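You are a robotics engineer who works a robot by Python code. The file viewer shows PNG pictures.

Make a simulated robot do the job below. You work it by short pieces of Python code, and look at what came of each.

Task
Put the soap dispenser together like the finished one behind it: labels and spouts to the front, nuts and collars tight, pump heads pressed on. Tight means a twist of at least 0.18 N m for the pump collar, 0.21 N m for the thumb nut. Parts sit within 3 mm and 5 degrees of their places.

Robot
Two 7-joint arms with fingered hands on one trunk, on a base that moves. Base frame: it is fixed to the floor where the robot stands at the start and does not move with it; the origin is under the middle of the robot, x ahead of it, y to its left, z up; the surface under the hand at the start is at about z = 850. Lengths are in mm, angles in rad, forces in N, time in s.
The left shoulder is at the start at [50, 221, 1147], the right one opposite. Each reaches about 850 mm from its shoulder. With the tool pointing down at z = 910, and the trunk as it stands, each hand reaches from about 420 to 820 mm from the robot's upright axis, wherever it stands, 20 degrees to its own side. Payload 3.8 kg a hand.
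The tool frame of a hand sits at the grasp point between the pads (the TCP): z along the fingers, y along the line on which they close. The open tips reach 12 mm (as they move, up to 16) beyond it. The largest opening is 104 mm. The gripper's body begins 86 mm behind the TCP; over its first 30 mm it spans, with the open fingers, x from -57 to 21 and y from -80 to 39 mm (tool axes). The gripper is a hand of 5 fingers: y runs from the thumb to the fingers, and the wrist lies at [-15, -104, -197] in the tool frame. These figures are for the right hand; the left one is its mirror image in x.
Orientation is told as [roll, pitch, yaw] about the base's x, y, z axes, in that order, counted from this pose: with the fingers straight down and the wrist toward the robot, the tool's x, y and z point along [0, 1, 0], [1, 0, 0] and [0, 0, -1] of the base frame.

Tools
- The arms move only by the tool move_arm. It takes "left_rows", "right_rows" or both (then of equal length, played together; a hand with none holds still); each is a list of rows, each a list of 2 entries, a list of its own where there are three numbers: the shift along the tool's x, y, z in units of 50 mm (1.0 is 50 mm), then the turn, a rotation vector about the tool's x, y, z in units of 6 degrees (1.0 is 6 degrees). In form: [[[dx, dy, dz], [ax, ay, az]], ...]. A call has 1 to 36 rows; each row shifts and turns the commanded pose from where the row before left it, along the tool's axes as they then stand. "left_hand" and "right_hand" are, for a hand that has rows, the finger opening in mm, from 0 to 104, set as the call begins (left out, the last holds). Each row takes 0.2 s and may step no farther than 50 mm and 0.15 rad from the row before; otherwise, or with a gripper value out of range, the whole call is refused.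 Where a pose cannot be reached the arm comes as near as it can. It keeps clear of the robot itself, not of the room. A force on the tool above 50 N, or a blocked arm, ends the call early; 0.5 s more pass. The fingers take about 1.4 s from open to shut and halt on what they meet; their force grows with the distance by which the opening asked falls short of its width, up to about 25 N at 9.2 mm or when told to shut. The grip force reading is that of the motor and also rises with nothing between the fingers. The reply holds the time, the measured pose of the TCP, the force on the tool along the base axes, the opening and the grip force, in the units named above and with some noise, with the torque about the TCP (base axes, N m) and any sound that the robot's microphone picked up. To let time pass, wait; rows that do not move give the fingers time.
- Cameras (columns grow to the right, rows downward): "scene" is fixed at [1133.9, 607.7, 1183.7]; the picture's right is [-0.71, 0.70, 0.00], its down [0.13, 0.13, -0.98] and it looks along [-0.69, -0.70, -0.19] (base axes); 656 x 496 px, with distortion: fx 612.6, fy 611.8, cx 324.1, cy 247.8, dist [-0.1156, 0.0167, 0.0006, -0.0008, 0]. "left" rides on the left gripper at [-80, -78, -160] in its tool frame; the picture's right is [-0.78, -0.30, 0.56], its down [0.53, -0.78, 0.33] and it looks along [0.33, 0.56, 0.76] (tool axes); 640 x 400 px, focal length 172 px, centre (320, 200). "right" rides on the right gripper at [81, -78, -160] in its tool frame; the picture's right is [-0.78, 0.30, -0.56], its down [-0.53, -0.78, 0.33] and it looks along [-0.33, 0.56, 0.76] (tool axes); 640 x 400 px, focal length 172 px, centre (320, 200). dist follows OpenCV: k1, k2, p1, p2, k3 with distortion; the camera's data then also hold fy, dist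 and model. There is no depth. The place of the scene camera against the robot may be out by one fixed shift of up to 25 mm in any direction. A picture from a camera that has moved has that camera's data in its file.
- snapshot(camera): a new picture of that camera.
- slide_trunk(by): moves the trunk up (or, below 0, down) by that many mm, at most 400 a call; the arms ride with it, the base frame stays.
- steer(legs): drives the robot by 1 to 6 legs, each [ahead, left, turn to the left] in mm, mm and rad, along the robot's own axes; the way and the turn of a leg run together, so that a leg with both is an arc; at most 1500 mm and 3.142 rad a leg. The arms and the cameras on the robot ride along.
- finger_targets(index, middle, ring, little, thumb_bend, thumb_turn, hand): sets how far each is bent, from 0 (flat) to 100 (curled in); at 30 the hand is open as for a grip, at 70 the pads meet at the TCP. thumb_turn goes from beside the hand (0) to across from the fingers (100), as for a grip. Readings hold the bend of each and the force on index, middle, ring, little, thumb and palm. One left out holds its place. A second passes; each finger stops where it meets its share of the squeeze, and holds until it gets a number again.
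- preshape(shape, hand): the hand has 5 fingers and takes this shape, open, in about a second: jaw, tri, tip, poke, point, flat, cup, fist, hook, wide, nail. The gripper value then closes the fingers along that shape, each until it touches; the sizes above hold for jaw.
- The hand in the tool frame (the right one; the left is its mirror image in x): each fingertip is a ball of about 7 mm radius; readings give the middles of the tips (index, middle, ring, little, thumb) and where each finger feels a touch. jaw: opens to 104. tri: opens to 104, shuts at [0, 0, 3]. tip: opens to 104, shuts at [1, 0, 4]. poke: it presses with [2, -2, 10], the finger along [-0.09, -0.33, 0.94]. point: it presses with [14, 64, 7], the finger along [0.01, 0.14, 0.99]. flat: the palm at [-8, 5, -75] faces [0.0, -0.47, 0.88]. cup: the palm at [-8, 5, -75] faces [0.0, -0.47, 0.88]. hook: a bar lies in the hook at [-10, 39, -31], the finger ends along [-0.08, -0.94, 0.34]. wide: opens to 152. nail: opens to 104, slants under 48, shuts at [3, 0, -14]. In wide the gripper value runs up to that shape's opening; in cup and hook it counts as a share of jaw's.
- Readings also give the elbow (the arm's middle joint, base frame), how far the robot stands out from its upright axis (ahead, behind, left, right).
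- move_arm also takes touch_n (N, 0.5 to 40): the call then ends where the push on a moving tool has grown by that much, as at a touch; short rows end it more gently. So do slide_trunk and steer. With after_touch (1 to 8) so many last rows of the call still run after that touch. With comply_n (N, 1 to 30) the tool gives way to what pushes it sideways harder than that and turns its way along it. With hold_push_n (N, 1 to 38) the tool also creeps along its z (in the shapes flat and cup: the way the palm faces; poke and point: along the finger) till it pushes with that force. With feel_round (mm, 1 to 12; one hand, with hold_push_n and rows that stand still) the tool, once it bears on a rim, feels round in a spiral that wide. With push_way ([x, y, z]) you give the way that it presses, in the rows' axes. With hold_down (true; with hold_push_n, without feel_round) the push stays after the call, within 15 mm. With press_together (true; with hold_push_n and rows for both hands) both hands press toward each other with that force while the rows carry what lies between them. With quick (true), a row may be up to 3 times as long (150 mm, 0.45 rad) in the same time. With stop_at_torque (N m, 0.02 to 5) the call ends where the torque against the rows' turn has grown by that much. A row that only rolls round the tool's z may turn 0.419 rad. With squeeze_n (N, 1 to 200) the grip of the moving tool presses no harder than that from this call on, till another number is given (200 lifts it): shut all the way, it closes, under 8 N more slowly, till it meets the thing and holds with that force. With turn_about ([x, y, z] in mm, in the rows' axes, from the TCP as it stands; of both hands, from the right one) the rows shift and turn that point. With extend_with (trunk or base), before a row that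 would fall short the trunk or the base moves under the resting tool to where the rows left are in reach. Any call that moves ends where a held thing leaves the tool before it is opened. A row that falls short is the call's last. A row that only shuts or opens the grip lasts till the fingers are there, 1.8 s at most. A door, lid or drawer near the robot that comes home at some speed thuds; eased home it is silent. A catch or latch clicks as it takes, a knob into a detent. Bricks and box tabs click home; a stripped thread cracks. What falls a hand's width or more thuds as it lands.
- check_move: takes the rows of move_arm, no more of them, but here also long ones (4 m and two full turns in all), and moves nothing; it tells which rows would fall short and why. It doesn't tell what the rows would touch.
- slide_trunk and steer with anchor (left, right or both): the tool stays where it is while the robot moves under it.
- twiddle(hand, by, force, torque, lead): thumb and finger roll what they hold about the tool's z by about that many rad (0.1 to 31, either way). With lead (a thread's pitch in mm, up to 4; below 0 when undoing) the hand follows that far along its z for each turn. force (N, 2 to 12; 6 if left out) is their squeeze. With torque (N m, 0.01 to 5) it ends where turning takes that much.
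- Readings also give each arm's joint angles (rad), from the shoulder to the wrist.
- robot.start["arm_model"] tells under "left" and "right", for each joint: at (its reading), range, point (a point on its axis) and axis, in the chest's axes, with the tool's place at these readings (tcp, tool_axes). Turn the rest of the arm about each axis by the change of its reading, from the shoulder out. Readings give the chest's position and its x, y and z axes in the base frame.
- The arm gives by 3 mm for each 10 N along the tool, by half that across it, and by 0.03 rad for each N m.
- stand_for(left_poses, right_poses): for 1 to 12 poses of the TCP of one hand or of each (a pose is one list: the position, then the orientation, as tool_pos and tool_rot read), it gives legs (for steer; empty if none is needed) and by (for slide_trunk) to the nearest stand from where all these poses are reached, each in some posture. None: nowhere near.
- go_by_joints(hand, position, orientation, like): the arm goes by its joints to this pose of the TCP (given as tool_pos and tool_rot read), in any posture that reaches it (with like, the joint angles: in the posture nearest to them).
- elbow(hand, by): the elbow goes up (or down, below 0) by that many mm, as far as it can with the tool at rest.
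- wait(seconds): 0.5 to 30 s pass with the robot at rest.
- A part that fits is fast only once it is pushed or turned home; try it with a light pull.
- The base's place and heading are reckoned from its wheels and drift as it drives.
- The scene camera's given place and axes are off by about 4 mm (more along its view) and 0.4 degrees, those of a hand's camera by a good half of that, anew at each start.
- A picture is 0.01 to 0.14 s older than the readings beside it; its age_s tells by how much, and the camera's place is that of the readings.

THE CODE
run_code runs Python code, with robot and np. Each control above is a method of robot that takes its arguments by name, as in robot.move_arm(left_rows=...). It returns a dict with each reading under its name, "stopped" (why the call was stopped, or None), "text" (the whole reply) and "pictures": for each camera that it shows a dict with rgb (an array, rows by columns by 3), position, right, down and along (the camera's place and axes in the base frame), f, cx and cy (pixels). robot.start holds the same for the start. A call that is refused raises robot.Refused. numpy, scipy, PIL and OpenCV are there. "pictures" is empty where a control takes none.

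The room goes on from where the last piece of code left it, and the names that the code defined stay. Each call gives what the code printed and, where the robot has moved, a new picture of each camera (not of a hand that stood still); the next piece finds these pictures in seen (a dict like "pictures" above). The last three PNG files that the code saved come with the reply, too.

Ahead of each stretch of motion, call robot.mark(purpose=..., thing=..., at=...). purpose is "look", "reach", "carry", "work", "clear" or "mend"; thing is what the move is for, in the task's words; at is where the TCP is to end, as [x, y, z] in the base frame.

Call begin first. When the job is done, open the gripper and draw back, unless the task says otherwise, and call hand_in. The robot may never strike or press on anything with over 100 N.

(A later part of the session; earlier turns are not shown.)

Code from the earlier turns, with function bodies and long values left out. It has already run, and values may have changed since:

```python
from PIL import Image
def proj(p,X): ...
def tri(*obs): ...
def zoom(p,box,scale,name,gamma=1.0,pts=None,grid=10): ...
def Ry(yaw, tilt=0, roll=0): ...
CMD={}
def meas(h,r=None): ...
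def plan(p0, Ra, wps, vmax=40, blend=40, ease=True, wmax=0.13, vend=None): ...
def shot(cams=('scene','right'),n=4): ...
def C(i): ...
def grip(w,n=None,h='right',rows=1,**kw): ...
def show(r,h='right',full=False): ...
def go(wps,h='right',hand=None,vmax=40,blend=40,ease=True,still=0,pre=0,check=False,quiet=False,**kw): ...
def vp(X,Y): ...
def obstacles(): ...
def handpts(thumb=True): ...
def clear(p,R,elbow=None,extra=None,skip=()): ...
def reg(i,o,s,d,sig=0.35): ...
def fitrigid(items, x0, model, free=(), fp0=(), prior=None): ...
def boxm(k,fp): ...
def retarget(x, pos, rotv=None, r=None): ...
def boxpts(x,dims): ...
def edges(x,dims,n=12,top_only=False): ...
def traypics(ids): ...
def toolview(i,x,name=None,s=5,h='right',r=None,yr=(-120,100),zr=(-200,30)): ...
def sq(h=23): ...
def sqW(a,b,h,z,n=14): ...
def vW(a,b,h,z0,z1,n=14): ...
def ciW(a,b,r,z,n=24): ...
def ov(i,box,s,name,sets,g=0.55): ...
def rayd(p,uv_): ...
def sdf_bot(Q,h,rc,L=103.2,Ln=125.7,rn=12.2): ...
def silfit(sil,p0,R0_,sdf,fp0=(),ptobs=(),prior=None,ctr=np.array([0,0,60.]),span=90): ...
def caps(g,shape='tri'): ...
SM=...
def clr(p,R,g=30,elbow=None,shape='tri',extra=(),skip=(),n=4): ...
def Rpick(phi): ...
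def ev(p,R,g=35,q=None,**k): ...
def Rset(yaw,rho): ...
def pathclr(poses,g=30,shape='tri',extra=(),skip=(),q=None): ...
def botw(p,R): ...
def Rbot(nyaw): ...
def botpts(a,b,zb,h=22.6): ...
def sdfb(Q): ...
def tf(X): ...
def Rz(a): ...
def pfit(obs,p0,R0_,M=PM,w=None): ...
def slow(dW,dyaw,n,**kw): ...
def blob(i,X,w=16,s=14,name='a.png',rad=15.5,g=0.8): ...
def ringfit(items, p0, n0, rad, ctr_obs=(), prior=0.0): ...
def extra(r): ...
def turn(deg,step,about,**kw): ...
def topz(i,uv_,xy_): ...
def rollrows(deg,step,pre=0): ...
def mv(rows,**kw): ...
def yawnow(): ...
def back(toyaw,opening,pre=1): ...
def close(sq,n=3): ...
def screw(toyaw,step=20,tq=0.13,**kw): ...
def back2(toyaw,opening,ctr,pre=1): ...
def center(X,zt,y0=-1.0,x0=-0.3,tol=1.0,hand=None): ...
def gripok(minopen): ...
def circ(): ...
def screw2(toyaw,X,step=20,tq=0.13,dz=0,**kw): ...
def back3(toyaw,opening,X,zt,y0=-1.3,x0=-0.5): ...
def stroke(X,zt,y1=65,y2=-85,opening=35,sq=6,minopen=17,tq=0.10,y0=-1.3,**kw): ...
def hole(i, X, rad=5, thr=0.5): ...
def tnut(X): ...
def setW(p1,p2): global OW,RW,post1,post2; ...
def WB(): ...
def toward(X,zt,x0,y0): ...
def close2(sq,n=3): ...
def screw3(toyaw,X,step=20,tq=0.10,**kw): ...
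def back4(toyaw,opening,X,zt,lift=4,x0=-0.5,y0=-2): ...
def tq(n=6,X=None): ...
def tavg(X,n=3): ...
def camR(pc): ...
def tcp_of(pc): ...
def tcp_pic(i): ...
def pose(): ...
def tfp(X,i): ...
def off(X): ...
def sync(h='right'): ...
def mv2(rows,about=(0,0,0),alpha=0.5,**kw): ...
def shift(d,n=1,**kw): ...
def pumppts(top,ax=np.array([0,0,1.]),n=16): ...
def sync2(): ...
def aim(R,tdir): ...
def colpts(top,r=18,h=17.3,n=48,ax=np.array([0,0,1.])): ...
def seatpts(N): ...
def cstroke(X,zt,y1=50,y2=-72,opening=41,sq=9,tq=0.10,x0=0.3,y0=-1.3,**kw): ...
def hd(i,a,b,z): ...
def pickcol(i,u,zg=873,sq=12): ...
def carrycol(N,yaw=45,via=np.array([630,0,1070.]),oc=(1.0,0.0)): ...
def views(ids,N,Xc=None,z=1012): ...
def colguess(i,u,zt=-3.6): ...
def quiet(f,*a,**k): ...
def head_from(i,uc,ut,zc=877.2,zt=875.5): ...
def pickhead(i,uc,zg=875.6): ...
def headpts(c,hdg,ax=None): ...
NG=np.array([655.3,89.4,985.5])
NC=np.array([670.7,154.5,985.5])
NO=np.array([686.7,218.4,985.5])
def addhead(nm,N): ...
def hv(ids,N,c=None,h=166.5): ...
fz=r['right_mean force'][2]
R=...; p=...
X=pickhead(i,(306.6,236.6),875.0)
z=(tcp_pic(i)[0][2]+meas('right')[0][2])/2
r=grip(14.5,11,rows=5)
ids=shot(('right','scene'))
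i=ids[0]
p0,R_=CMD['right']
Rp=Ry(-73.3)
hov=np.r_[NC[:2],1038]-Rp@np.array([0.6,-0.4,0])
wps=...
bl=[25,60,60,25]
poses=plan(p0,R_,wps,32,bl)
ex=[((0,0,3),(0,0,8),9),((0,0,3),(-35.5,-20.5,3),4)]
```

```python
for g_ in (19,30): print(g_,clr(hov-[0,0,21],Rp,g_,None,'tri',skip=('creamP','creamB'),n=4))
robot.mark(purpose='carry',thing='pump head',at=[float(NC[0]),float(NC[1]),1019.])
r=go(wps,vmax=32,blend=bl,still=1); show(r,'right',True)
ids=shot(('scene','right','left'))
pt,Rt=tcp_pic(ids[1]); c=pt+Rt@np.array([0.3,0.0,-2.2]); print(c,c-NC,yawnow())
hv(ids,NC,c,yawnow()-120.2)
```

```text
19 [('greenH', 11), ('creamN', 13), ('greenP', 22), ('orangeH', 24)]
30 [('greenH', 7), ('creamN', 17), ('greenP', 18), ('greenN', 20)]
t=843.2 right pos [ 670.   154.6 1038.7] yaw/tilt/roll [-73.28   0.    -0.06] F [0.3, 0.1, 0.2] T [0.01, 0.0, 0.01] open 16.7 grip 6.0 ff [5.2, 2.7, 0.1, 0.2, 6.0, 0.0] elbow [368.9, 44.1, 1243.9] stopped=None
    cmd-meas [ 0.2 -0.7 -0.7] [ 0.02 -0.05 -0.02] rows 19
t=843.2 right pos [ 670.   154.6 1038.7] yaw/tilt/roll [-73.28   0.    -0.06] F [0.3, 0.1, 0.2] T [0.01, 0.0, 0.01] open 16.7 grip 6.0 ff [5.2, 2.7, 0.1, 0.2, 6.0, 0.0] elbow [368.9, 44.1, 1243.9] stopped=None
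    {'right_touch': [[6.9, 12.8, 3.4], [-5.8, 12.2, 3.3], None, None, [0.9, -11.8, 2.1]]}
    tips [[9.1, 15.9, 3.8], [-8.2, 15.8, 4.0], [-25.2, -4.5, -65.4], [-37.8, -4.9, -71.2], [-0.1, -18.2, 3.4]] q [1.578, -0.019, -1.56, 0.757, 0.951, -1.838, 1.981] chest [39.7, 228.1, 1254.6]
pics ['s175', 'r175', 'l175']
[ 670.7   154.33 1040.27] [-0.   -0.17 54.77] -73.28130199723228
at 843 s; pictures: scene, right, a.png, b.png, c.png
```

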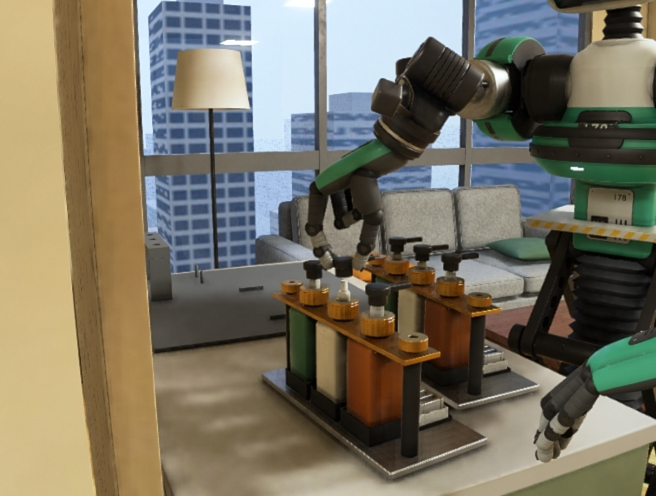

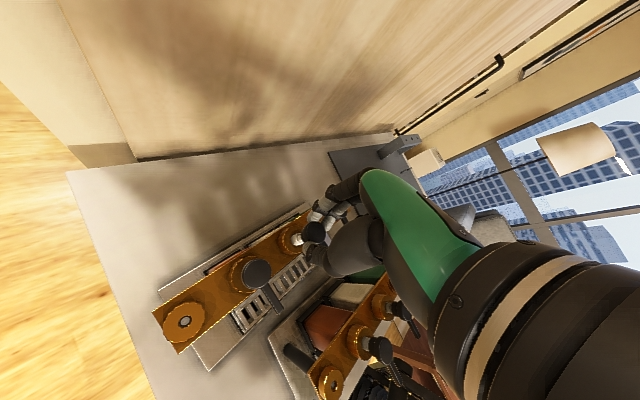

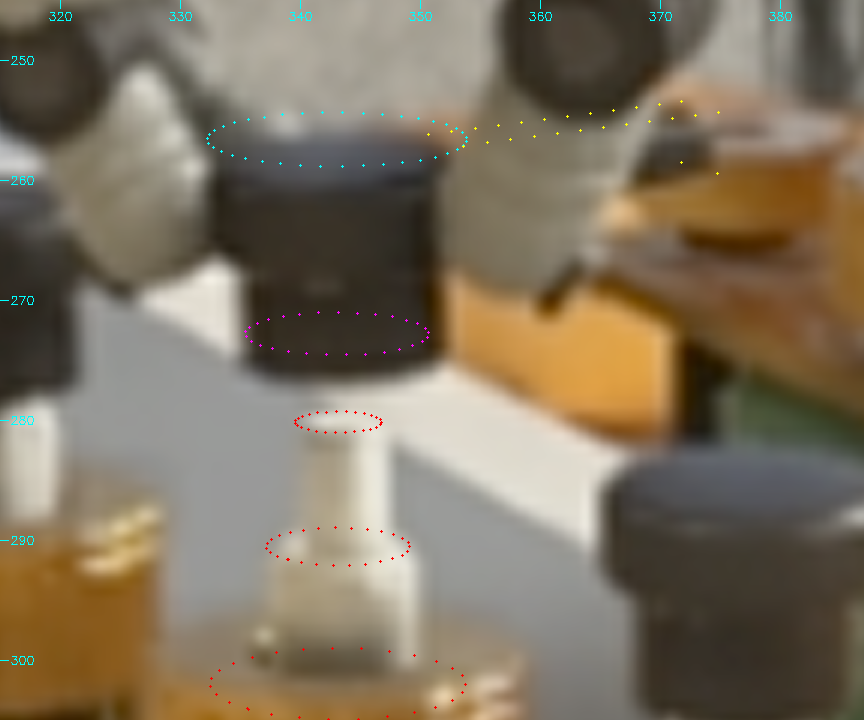

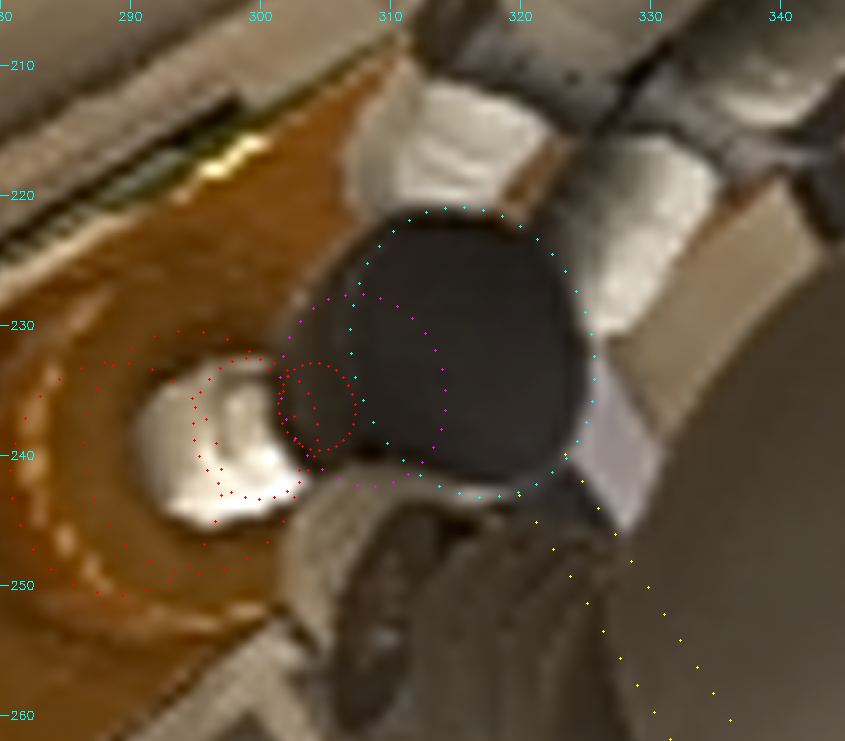

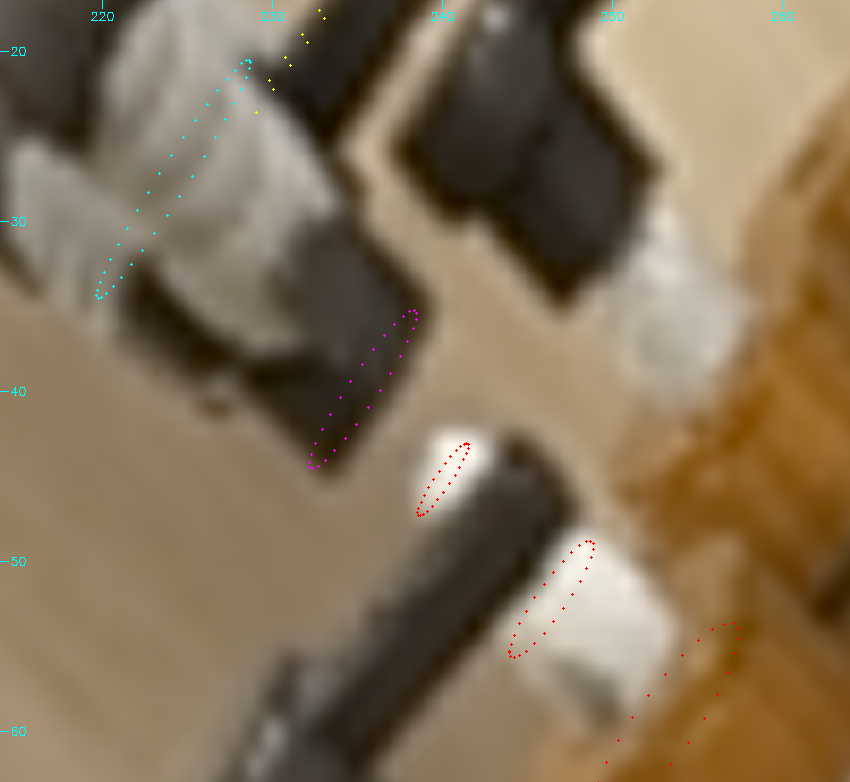

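```python
sk=tri((C(ids[0]),(343.5,275.0)),(C(ids[2]),(236.1,39.9))); st=tri((C(ids[0]),(343.8,280.3)),(C(ids[2]),(240.3,44.8))); print(sk,st,st[0]-sk[0])
cc=sk[0]+[0,0,18.5]
ov(ids[0],(326,244,386,280),16,'a.png',headpts(cc,166.5),g=0.8)
ov(ids[2],(212,0,268,50),16,'b.png',headpts(cc,166.5)+headpts(np.r_[NG[:2],1021.5],166.5),g=0.8)
ov(ids[1],(235,215,345,325),9,'c.png',headpts([686.7,218.6,1021.5],166.5)+headpts(cc,166.5),g=0.7)
```

```text
(array([ 669.9,  154.3, 1020. ]), [1.0, 1.0]) (array([ 669.9,  154.7, 1013.2]), [0.2, 0.2]) [ 0.   0.4 -6.8]
at 843 s; pictures: a.png, b.png, c.png
```

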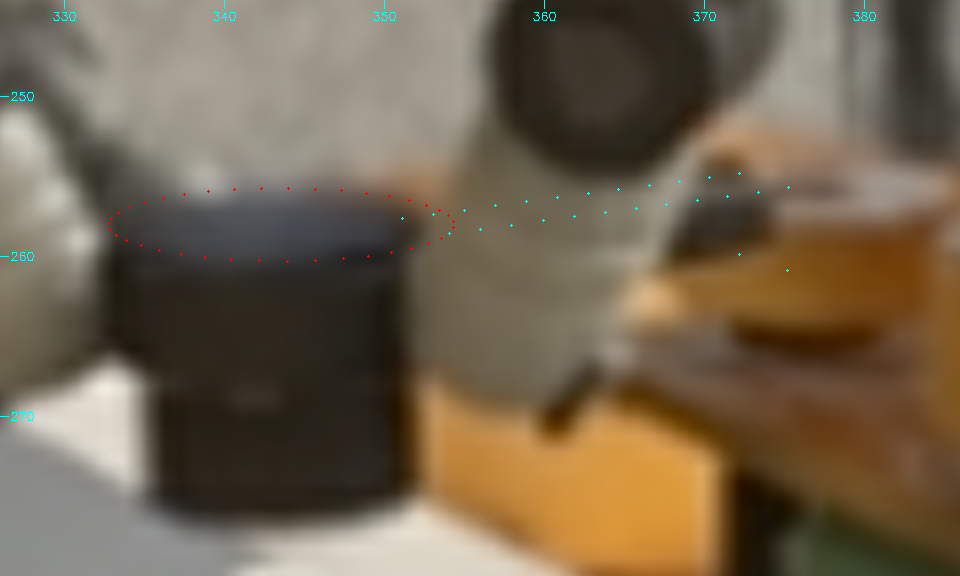

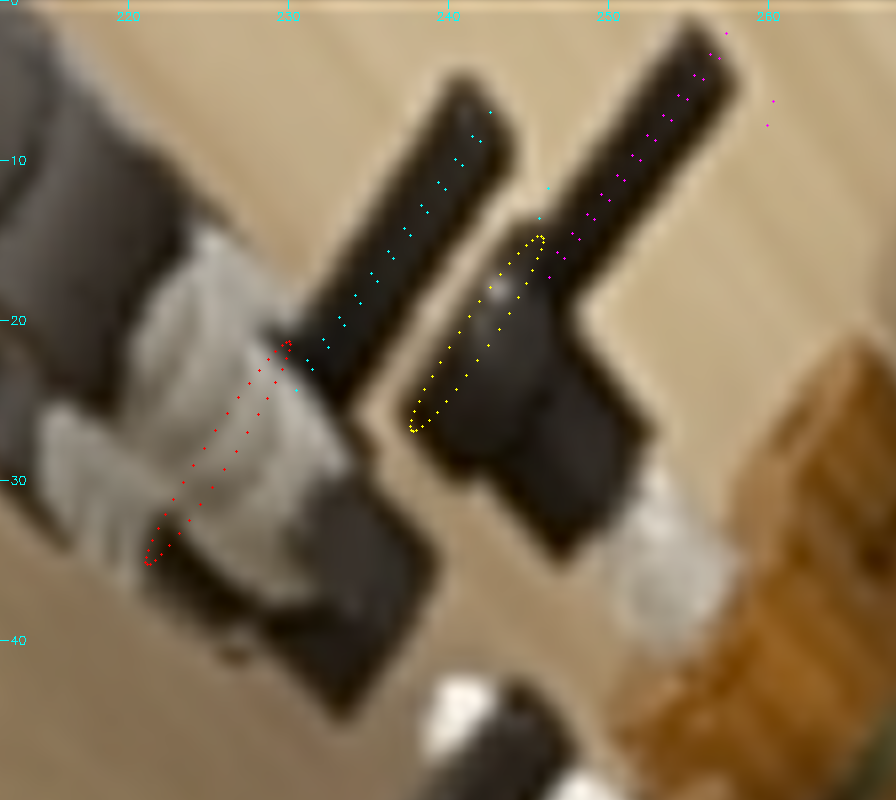

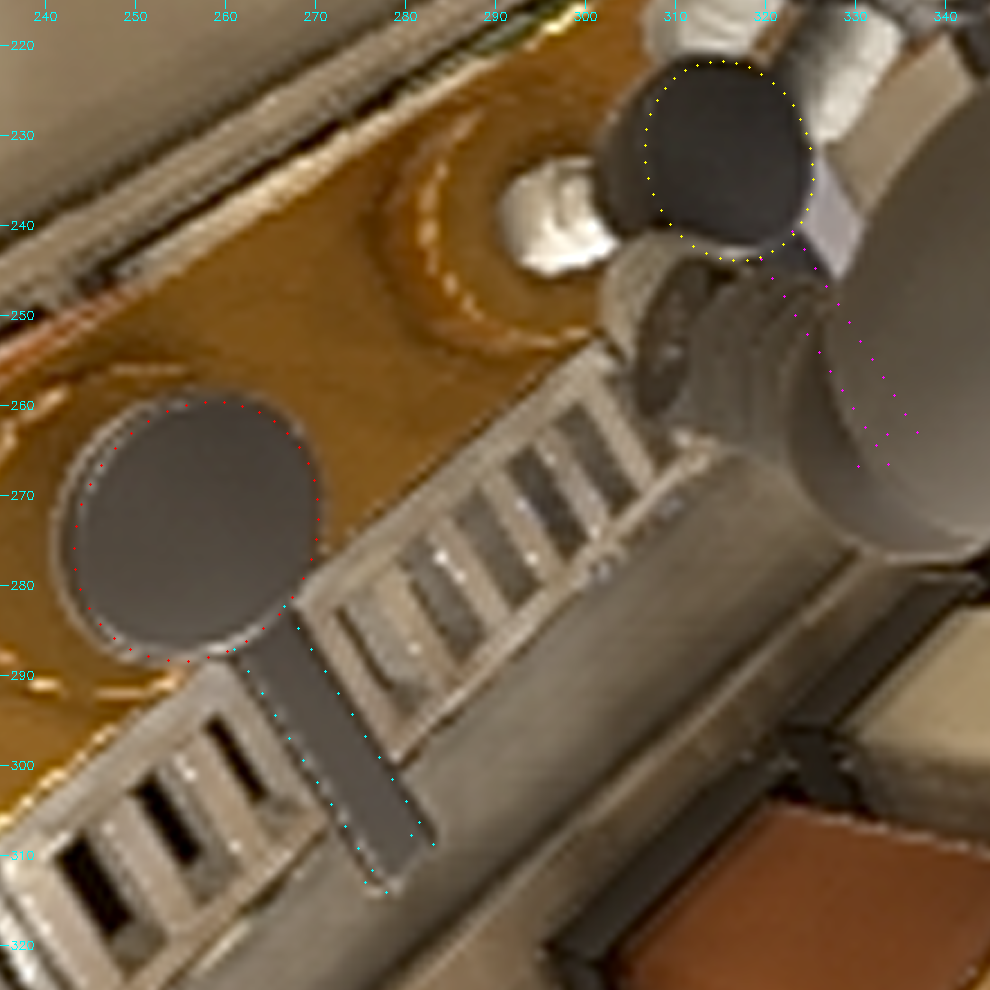

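```python
p,R=CMD['right']; R2=Ry(-77.3)
w2=[(p+[0.1,0.5,-3.5],R2),(p+[0.1,0.5,-18],R2)]
go(w2+[(p+[0.1,0.5,-25],R2)],vmax=2.0,blend=1.5,ease=False,check=True)
print(clr(p+[0,0,-21],R2,30,None,'tri',skip=('creamP','creamB'),n=4))
r=go(w2,vmax=2.0,blend=1.5,ease=False,touch_n=4)
print(extra(r)); print(pose()[0])
ids=shot(('scene','right','left'))
pt,Rt=tcp_pic(ids[1]); c=np.r_[NC[:2],pt[2]+1.2]; print(pt,yawnow())
hv(ids,NC,c,166.5)
```

```text
13 every row is in reach
[('greenH', 5), ('greenP', 16), ('creamN', 17), ('orangeH', 18)]
t=845.4 right pos [ 669.8  154.8 1026.7] yaw/tilt/roll [-77.41   0.17  -0.11] F [-0.5, -0.2, -0.4] T [0.04, -0.03, 0.0] open 19.2 grip 10.5 ff [7.5, 4.0, 0.1, 0.0, 9.9, 0.0] elbow [366.5, 58.4, 1237.9] stopped=stopped in row 9 (right hand): the force on the tool changed by as much as was asked; the commanded pose now lies on the row's line, as far along as the tool got
    cmd-meas [ 0.5 -0.4  0. ] [-0.14 -0.15  0.11] rows 10
["right joints allow a turn about the tool's z of: [0.0, -2.967]", "stopped in row 9 (right hand): the force on the tool changed by as much as was asked; the commanded pose now lies on the row's line, as far along as the tool got"]
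[ 670.34  154.36 1026.41]
pics ['s176', 'r176', 'l176']
[ 670.34  154.36 1026.41] -77.40659812217422
at 845 s; pictures: scene, right, a.png, b.png, c.png
```

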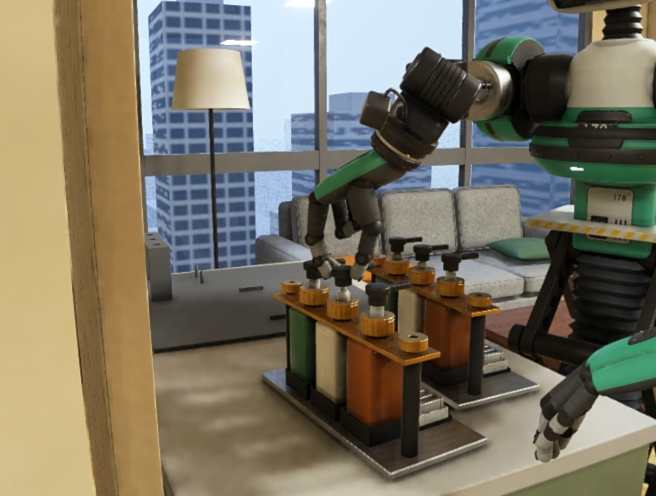

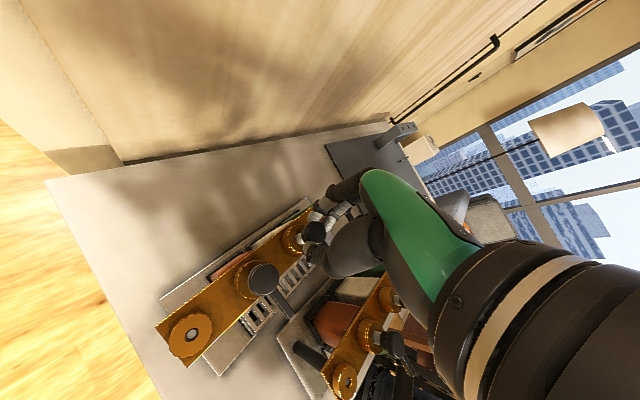

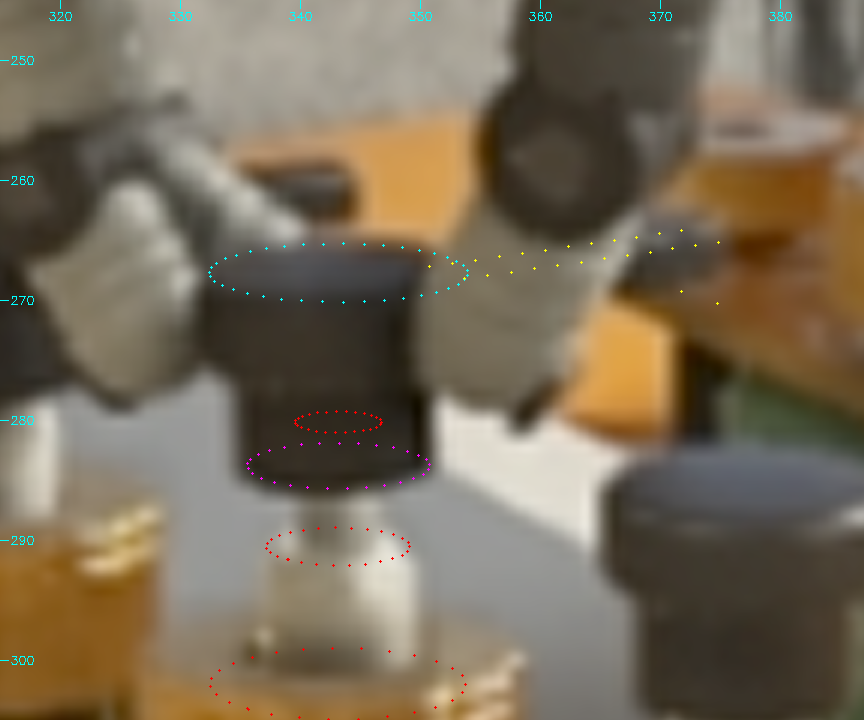

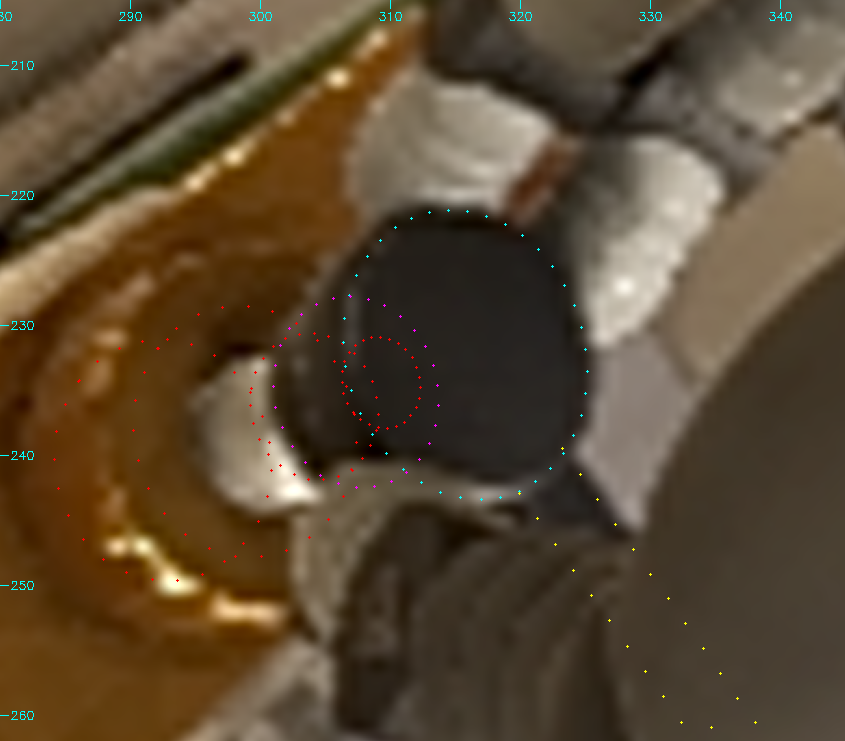

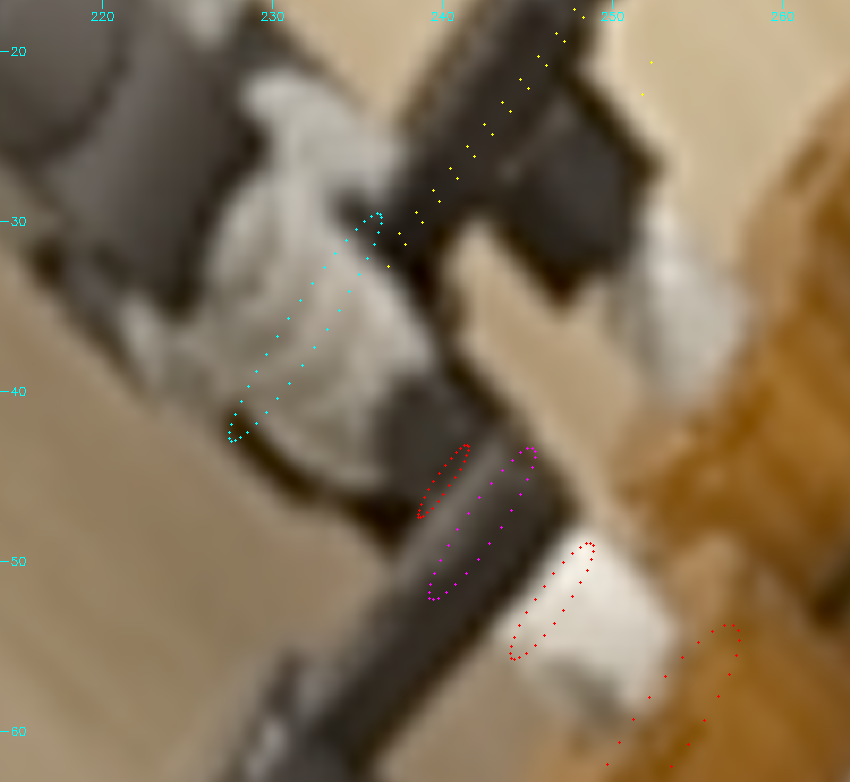

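```python
robot.mark(purpose='work',thing='pump head',at=[float(NC[0]),float(NC[1]),1019.])
p,R=CMD['right']
r=go([(p+[-0.4,0.3,0],R)],hand=11,squeeze_n=18,vmax=2,ease=False,still=2)
p,R=CMD['right']
r=go([(p+[0,0,-12],R)],vmax=1.4,ease=False,touch_n=20)
print(extra(r)); print(pose()[0]); show(r,'right',True)
ids=shot(('scene','right','left'))
pt,Rt=tcp_pic(ids[1]); c=np.r_[NC[:2],1021.5]; print(pt,yawnow())
hv(ids,NC,c,166.5)
```

```text
t=846.2 right pos [ 669.7  154.9 1026.7] yaw/tilt/roll [-77.41   0.17  -0.11] F [0.1, 0.0, -0.5] T [0.02, -0.03, 0.01] open 19.4 grip 12.7 ff [8.3, 4.7, 0.0, 0.0, 10.9, 0.0] elbow [366.5, 58.4, 1237.9] stopped=None
    {'right_mean force': [0.09, 0.04, -0.19]}
    cmd-meas [ 0.2 -0.2  0. ] [-0.14 -0.15  0.11] rows 3
t=848.3 right pos [ 670.6  155.7 1021.7] yaw/tilt/roll [-77.41   0.     0.23] F [1.1, -0.1, 7.6] T [-0.02, 0.02, -0.01] open 18.1 grip 17.7 ff [10.7, 6.6, 0.1, 0.1, 16.3, 0.0] elbow [363.8, 59.3, 1233.9] stopped=None
    {'heard': 'snap'}
    cmd-meas [-0.7 -1.  -7. ] [-0.05  0.22  0.11] rows 9
["right joints allow a turn about the tool's z of: [0.0, -2.967]", 'heard: snap']
[ 670.82  154.04 1020.62]
t=848.3 right pos [ 670.6  155.7 1021.7] yaw/tilt/roll [-77.41   0.     0.23] F [1.1, -0.1, 7.6] T [-0.02, 0.02, -0.01] open 18.1 grip 17.7 ff [10.7, 6.6, 0.1, 0.1, 16.3, 0.0] elbow [363.8, 59.3, 1233.9] stopped=None
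    {'right_touch': [[6.6, 11.3, 4.1], [-5.9, 10.9, 2.9], None, None, [-0.7, -12.3, 2.2]], 'heard': 'snap'}
    tips [[9.1, 15.6, 3.5], [-8.8, 14.7, 3.5], [-25.2, -4.5, -65.4], [-36.5, -5.1, -69.7], [-0.9, -16.5, 2.1]] q [1.545, -0.079, -1.555, 0.642, 0.934, -1.826, 2.011] chest [39.0, 228.1, 1255.4]
pics ['s177', 'r177', 'l177']
[ 670.82  154.04 1020.62] -77.40659812217422
at 848 s; pictures: scene, right, a.png, b.png, c.png
```

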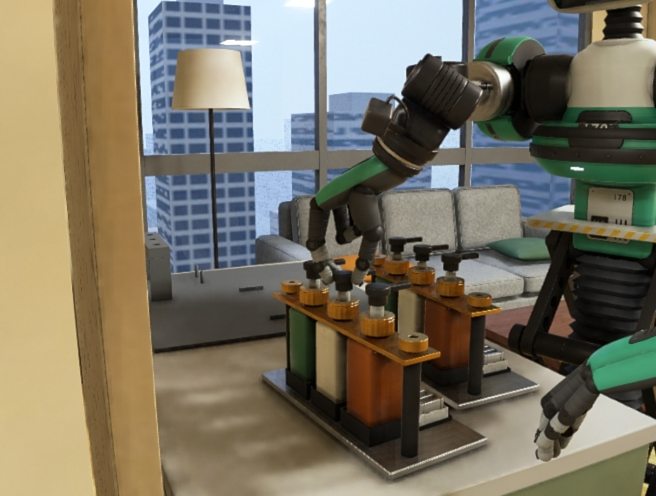

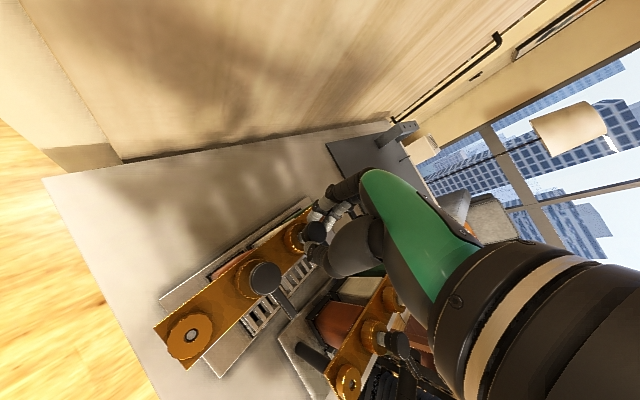

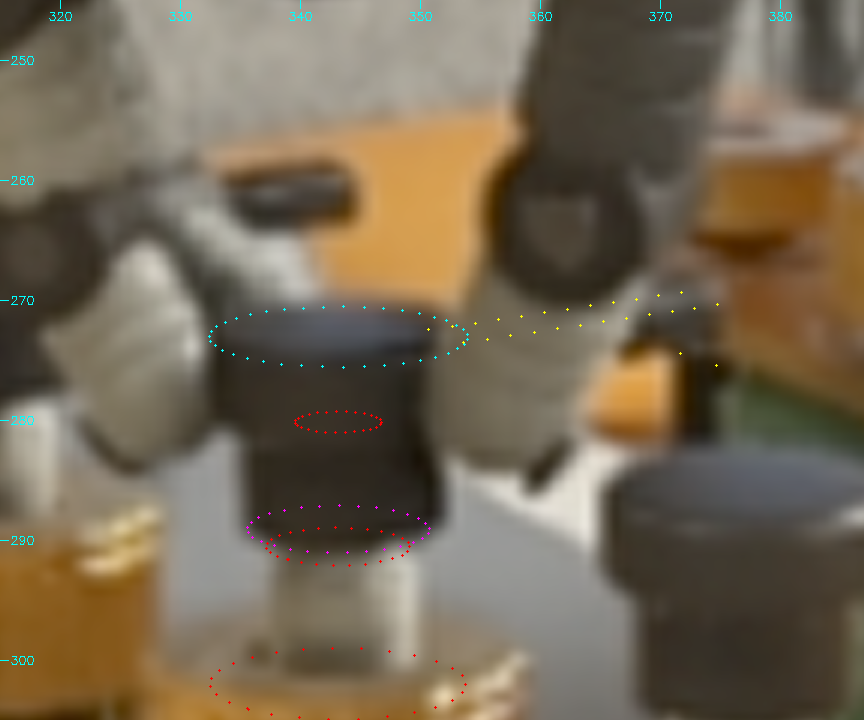

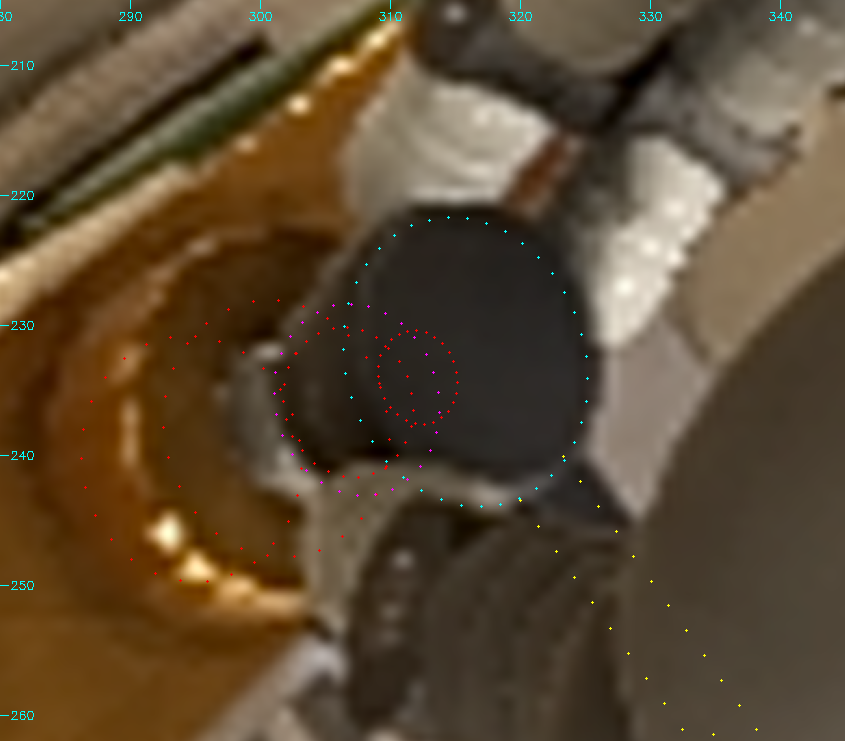

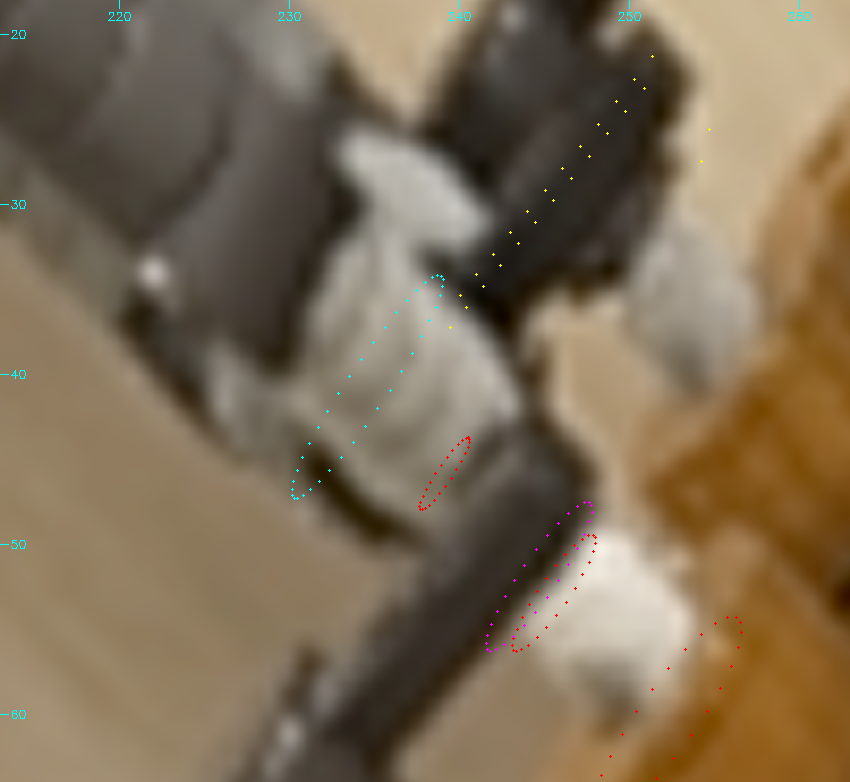

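```python
p,R=CMD['right']
r=go([(np.r_[p[:2]+[0.3,0.3],1024.0],R)],vmax=2.5,ease=False,still=2)
print(r.get('right_mean force'))
addhead('cream',NC)
p,R=CMD['right']
def camat(p_,R_):
    return dict(position=p_+R_@np.array([81,-78,-160.]),right=R_@np.array([-0.78,0.30,-0.56]),down=R_@np.array([-0.53,-0.78,0.33]),along=R_@np.array([-0.33,0.56,0.76]),f=172,cx=320,cy=200)
for pe,ye in [((620,-40,1075),0),((620,-40,1075),-20),((640,-20,1075),-10),((620,-40,1075),20),((600,-60,1060),0)]:
    cm=camat(np.array(pe,float),Ry(ye)); print(pe,ye,cm['position'].round(),[proj(cm,np.r_[N[:2],1021]).round() for N in (NG,NC,NO)],clr(np.array(pe,float),Ry(ye),30,None,'tri',n=3))
```

```text
t=849.8 right pos [ 670.5  154.5 1023.4] yaw/tilt/roll [-77.41   0.11  -0.11] F [-1.1, -0.3, -6.1] T [-0.01, 0.03, -0.01] open 17.9 grip 17.8 ff [10.3, 6.7, 0.0, 0.0, 15.4, 0.0] elbow [365.0, 60.6, 1236.4] stopped=None
    {'right_mean force': [-1.4, -0.27, -6.09]}
    cmd-meas [-0.3  0.5  0.6] [-0.09 -0.14  0.11] rows 6
[-1.4, -0.27, -6.09]
(620, -40, 1075) 0 [ 542.   41. 1235.] [array([219., 164.]), array([172., 122.]), array([120.,  73.])] [('post1', 90), ('greenH', 111), ('greenN', 121)]
(620, -40, 1075) -20 [ 574.   63. 1235.] [array([187., 191.]), array([106., 158.]), array([ -6., 111.])] [('post1', 96), ('greenH', 120), ('greenS2', 128)]
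(640, -20, 1075) -10 [ 577.   73. 1235.] [array([213., 198.]), array([151., 159.]), array([ 75., 112.])] [('post1', 86), ('greenH', 98), ('greenP', 110)]
(620, -40, 1075) 20 [ 519.    9. 1235.] [array([252., 153.]), array([229., 112.]), array([208.,  72.])] [('post1', 85), ('greenH', 102), ('greenP', 113)]
(600, -60, 1060) 0 [ 522.   21. 1220.] [array([214., 137.]), array([166.,  91.]), array([112.,  39.])] [('post1', 91), ('greenH', 127), ('greenN', 131)]
at 850 s; pictures: scene
```

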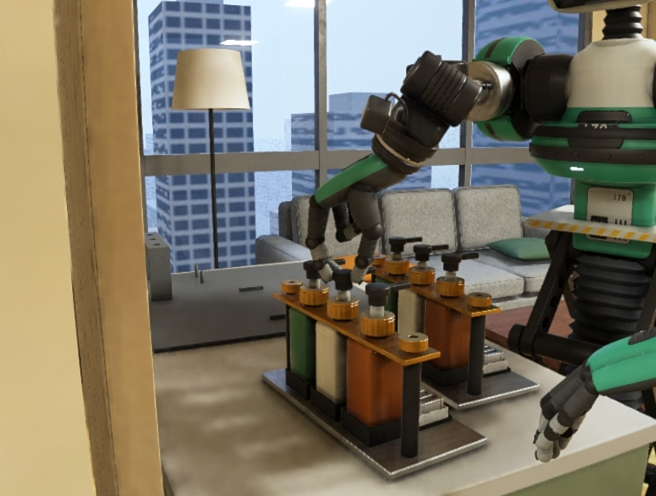

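```python
pe=np.array([620,-45,1080.]); Re=Ry(0)
wps=[(p+[0,0,48],R),(np.array([650,70,1088]),Ry(-50)),(pe,Re)]
bl=[22,50]
poses=plan(p,R,wps,32,bl); pathclr(poses[1:],30,'tri',skip=('creamH','creamP','creamB','creamS0'))
go(wps,vmax=32,blend=bl,check=True)
robot.mark(purpose='clear',thing='pump head',at=[float(v) for v in pe])
r=grip(30,10,rows=3)
if max(r['right_finger forces'])<0.5:
    r=go(wps,vmax=32,blend=bl,still=1)
    ids=shot(('scene','right','left'))
    sets=[np.vstack(headpts(np.r_[N[:2],1021.5],166.5)) for N in (NG,NC,NO)]
    ov(ids[1],(70,50,250,200),6,'a.png',sets,g=0.8)
    zoom(C(ids[0]),(255,220,555,490),4,'b.png',gamma=0.8)
    zoom(C(ids[2]),(190,0,400,200),5,'c.png',gamma=0.8)
```

```text
margin 0.2 [('greenH', 33), ('creamS1', 37), ('orangeH', 38), ('creamS2', 39), ('creamS3', 42), ('orangeS0', 43), ('greenS0', 44)]
14 every row is in reach
t=852.5 right pos [ 671.   154.6 1023.3] yaw/tilt/roll [-77.41   0.11  -0.11] F [0.7, 0.1, 0.4] T [-0.01, 0.03, -0.03] open 30.2 grip 0.2 ff [0.1, 0.1, 0.0, 0.1, 0.1, 0.0] elbow [365.7, 64.6, 1236.0] stopped=None
    {'right_mean force': [-0.38, -0.12, -0.68]}
    tips [[8.6, 22.2, 3.6], [-9.4, 22.4, 4.4], [-24.8, -6.8, -56.0], [-35.7, -7.9, -61.5], [0.2, -23.0, 3.2]] q [1.55, -0.087, -1.55, 0.627, 0.93, -1.827, 1.998] chest [40.5, 227.5, 1256.1]
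t=855.6 right pos [ 620.2  -45.7 1080.9] yaw/tilt/roll [ 0.   -0.17  0.  ] F [0.3, 0.4, -0.6] T [0.02, -0.03, 0.04] open 30.2 grip 0.0 ff [0.1, 0.1, 0.0, 0.0, 0.0, 0.0] elbow [240.6, -239.0, 1253.1] stopped=None
    cmd-meas [-0.2  0.7 -0.9] [0.   0.17 0.  ] rows 15
pics ['s178', 'r178', 'l178']
at 856 s; pictures: scene, right, a.png, b.png, c.png
```

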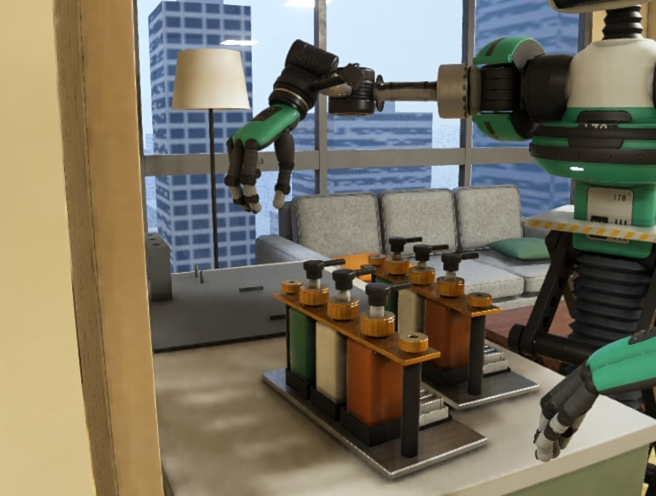

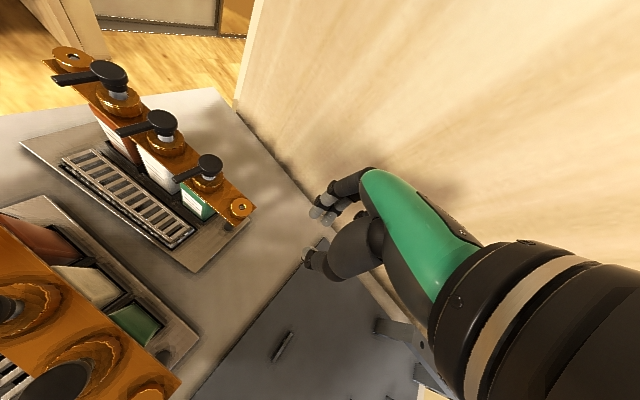

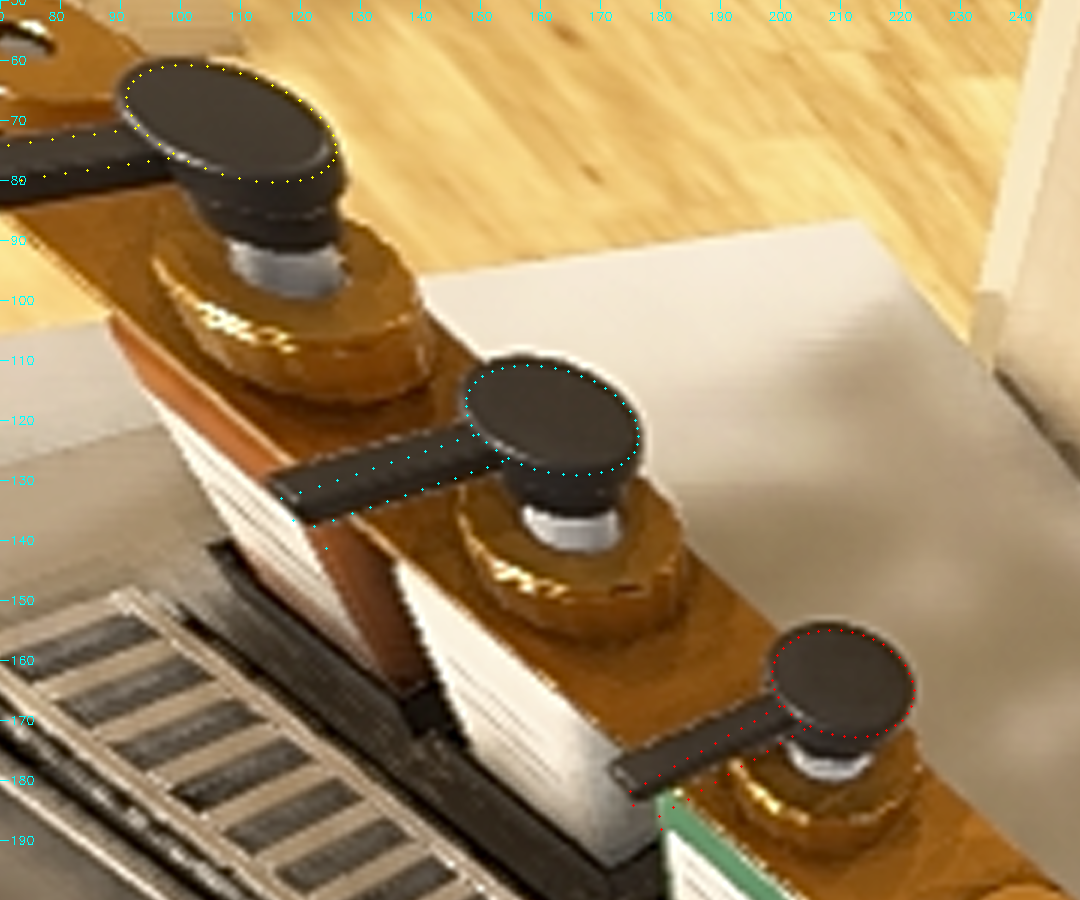

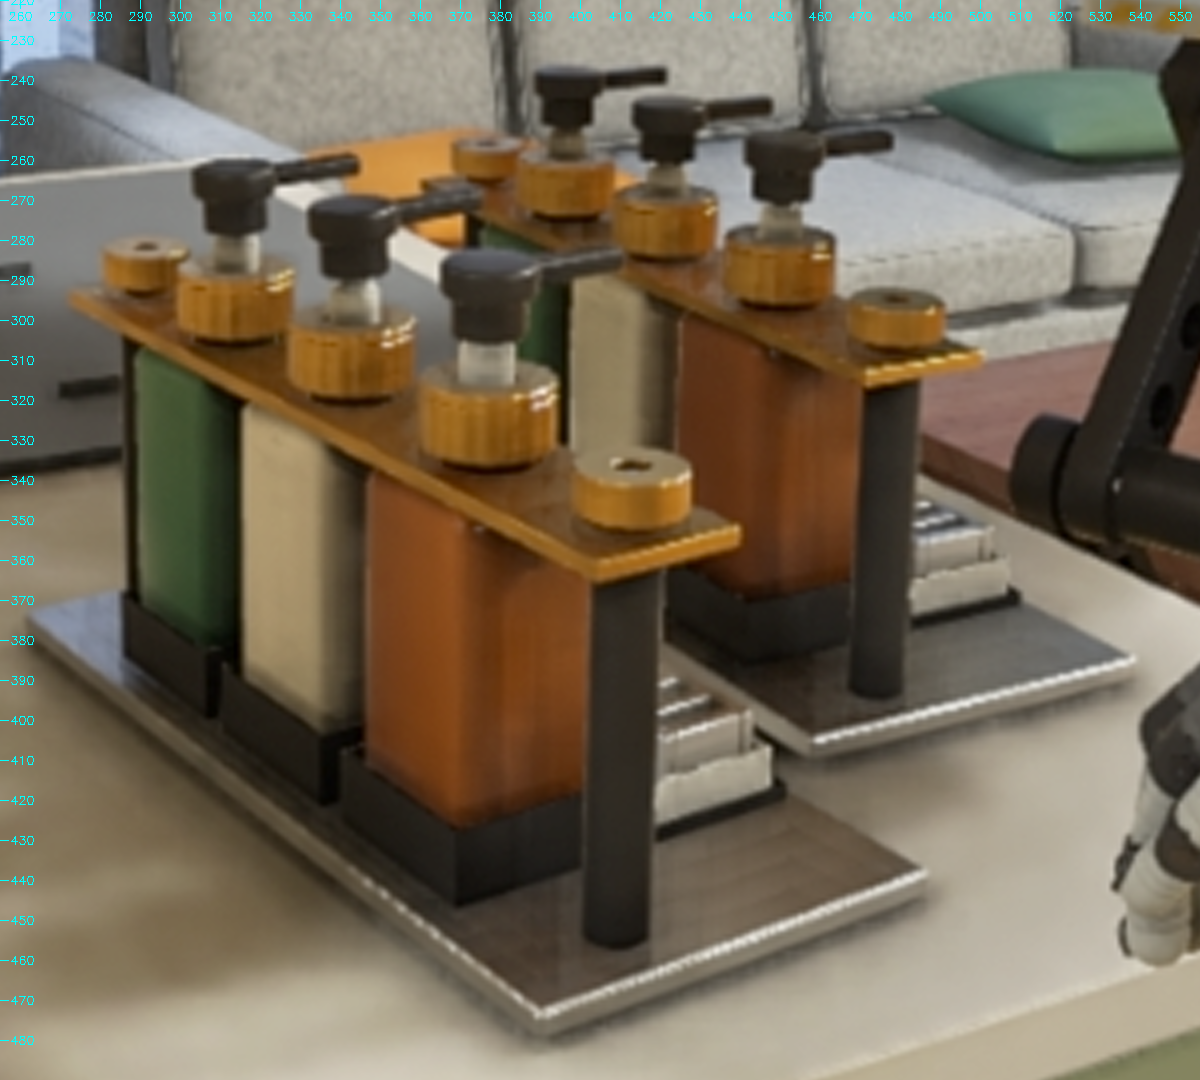

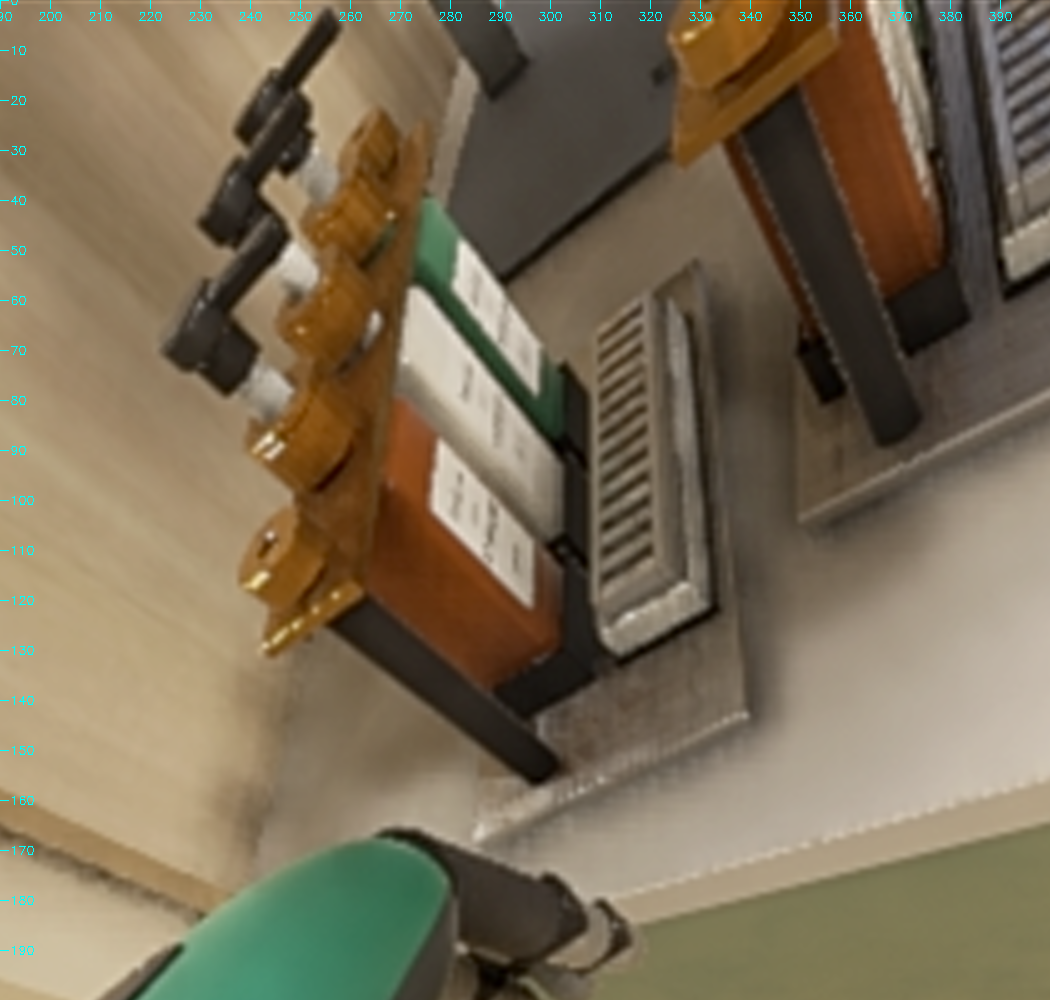

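```python
from scipy.ndimage import map_coordinates
def rect(i,O,hdg,z,ar,br,s=10):
    e=np.array([np.cos(np.radians(hdg)),np.sin(np.radians(hdg)),0]); n=np.array([-e[1],e[0],0])
    a=np.arange(ar[0],ar[1],1/s); b=np.arange(br[0],br[1],1/s)
    A,B=np.meshgrid(a,b); X=np.r_[O[:2],z]+A[...,None]*e-B[...,None]*n
    U=proj(C(i),X.reshape(-1,3)).reshape(A.shape+(2,))
    im=np.asarray(C(i)['rgb'],float)
    out=np.stack([map_coordinates(im[...,k],[U[...,1]-0.5,U[...,0]-0.5],order=3,mode='nearest') for k in range(3)],-1)
    return out,a,b
tiles=[]
for N in (NG,NC,NO):
    out,a,b=rect('r178',N,166.5,1020,(-20,55),(-15,15),12)
    o=(255*(np.clip(out,0,255)/255)**0.6).astype(np.uint8).copy()
    for bb in (-3,0,3): o[int((bb+15)*12),::6]=(255,0,0)
    o[::6,20*12]=(255,0,0); o[::6,61*12]=(255,0,0)
    tiles.append(o)
Image.fromarray(np.vstack(tiles)).save('a.png')
out,a,b=rect('r178',NC,166.5,969.5,(-40,40),(-160,160),3.5)
o=np.clip(out,0,255).astype(np.uint8).copy()
for aa in (-22,22): o[::6,int((aa+40)*3.5)]=(0,255,255)
Image.fromarray(np.ascontiguousarray(o.transpose(1,0,2))).save('b.png')
```

```text
at 856 s; pictures: a.png, b.png
```

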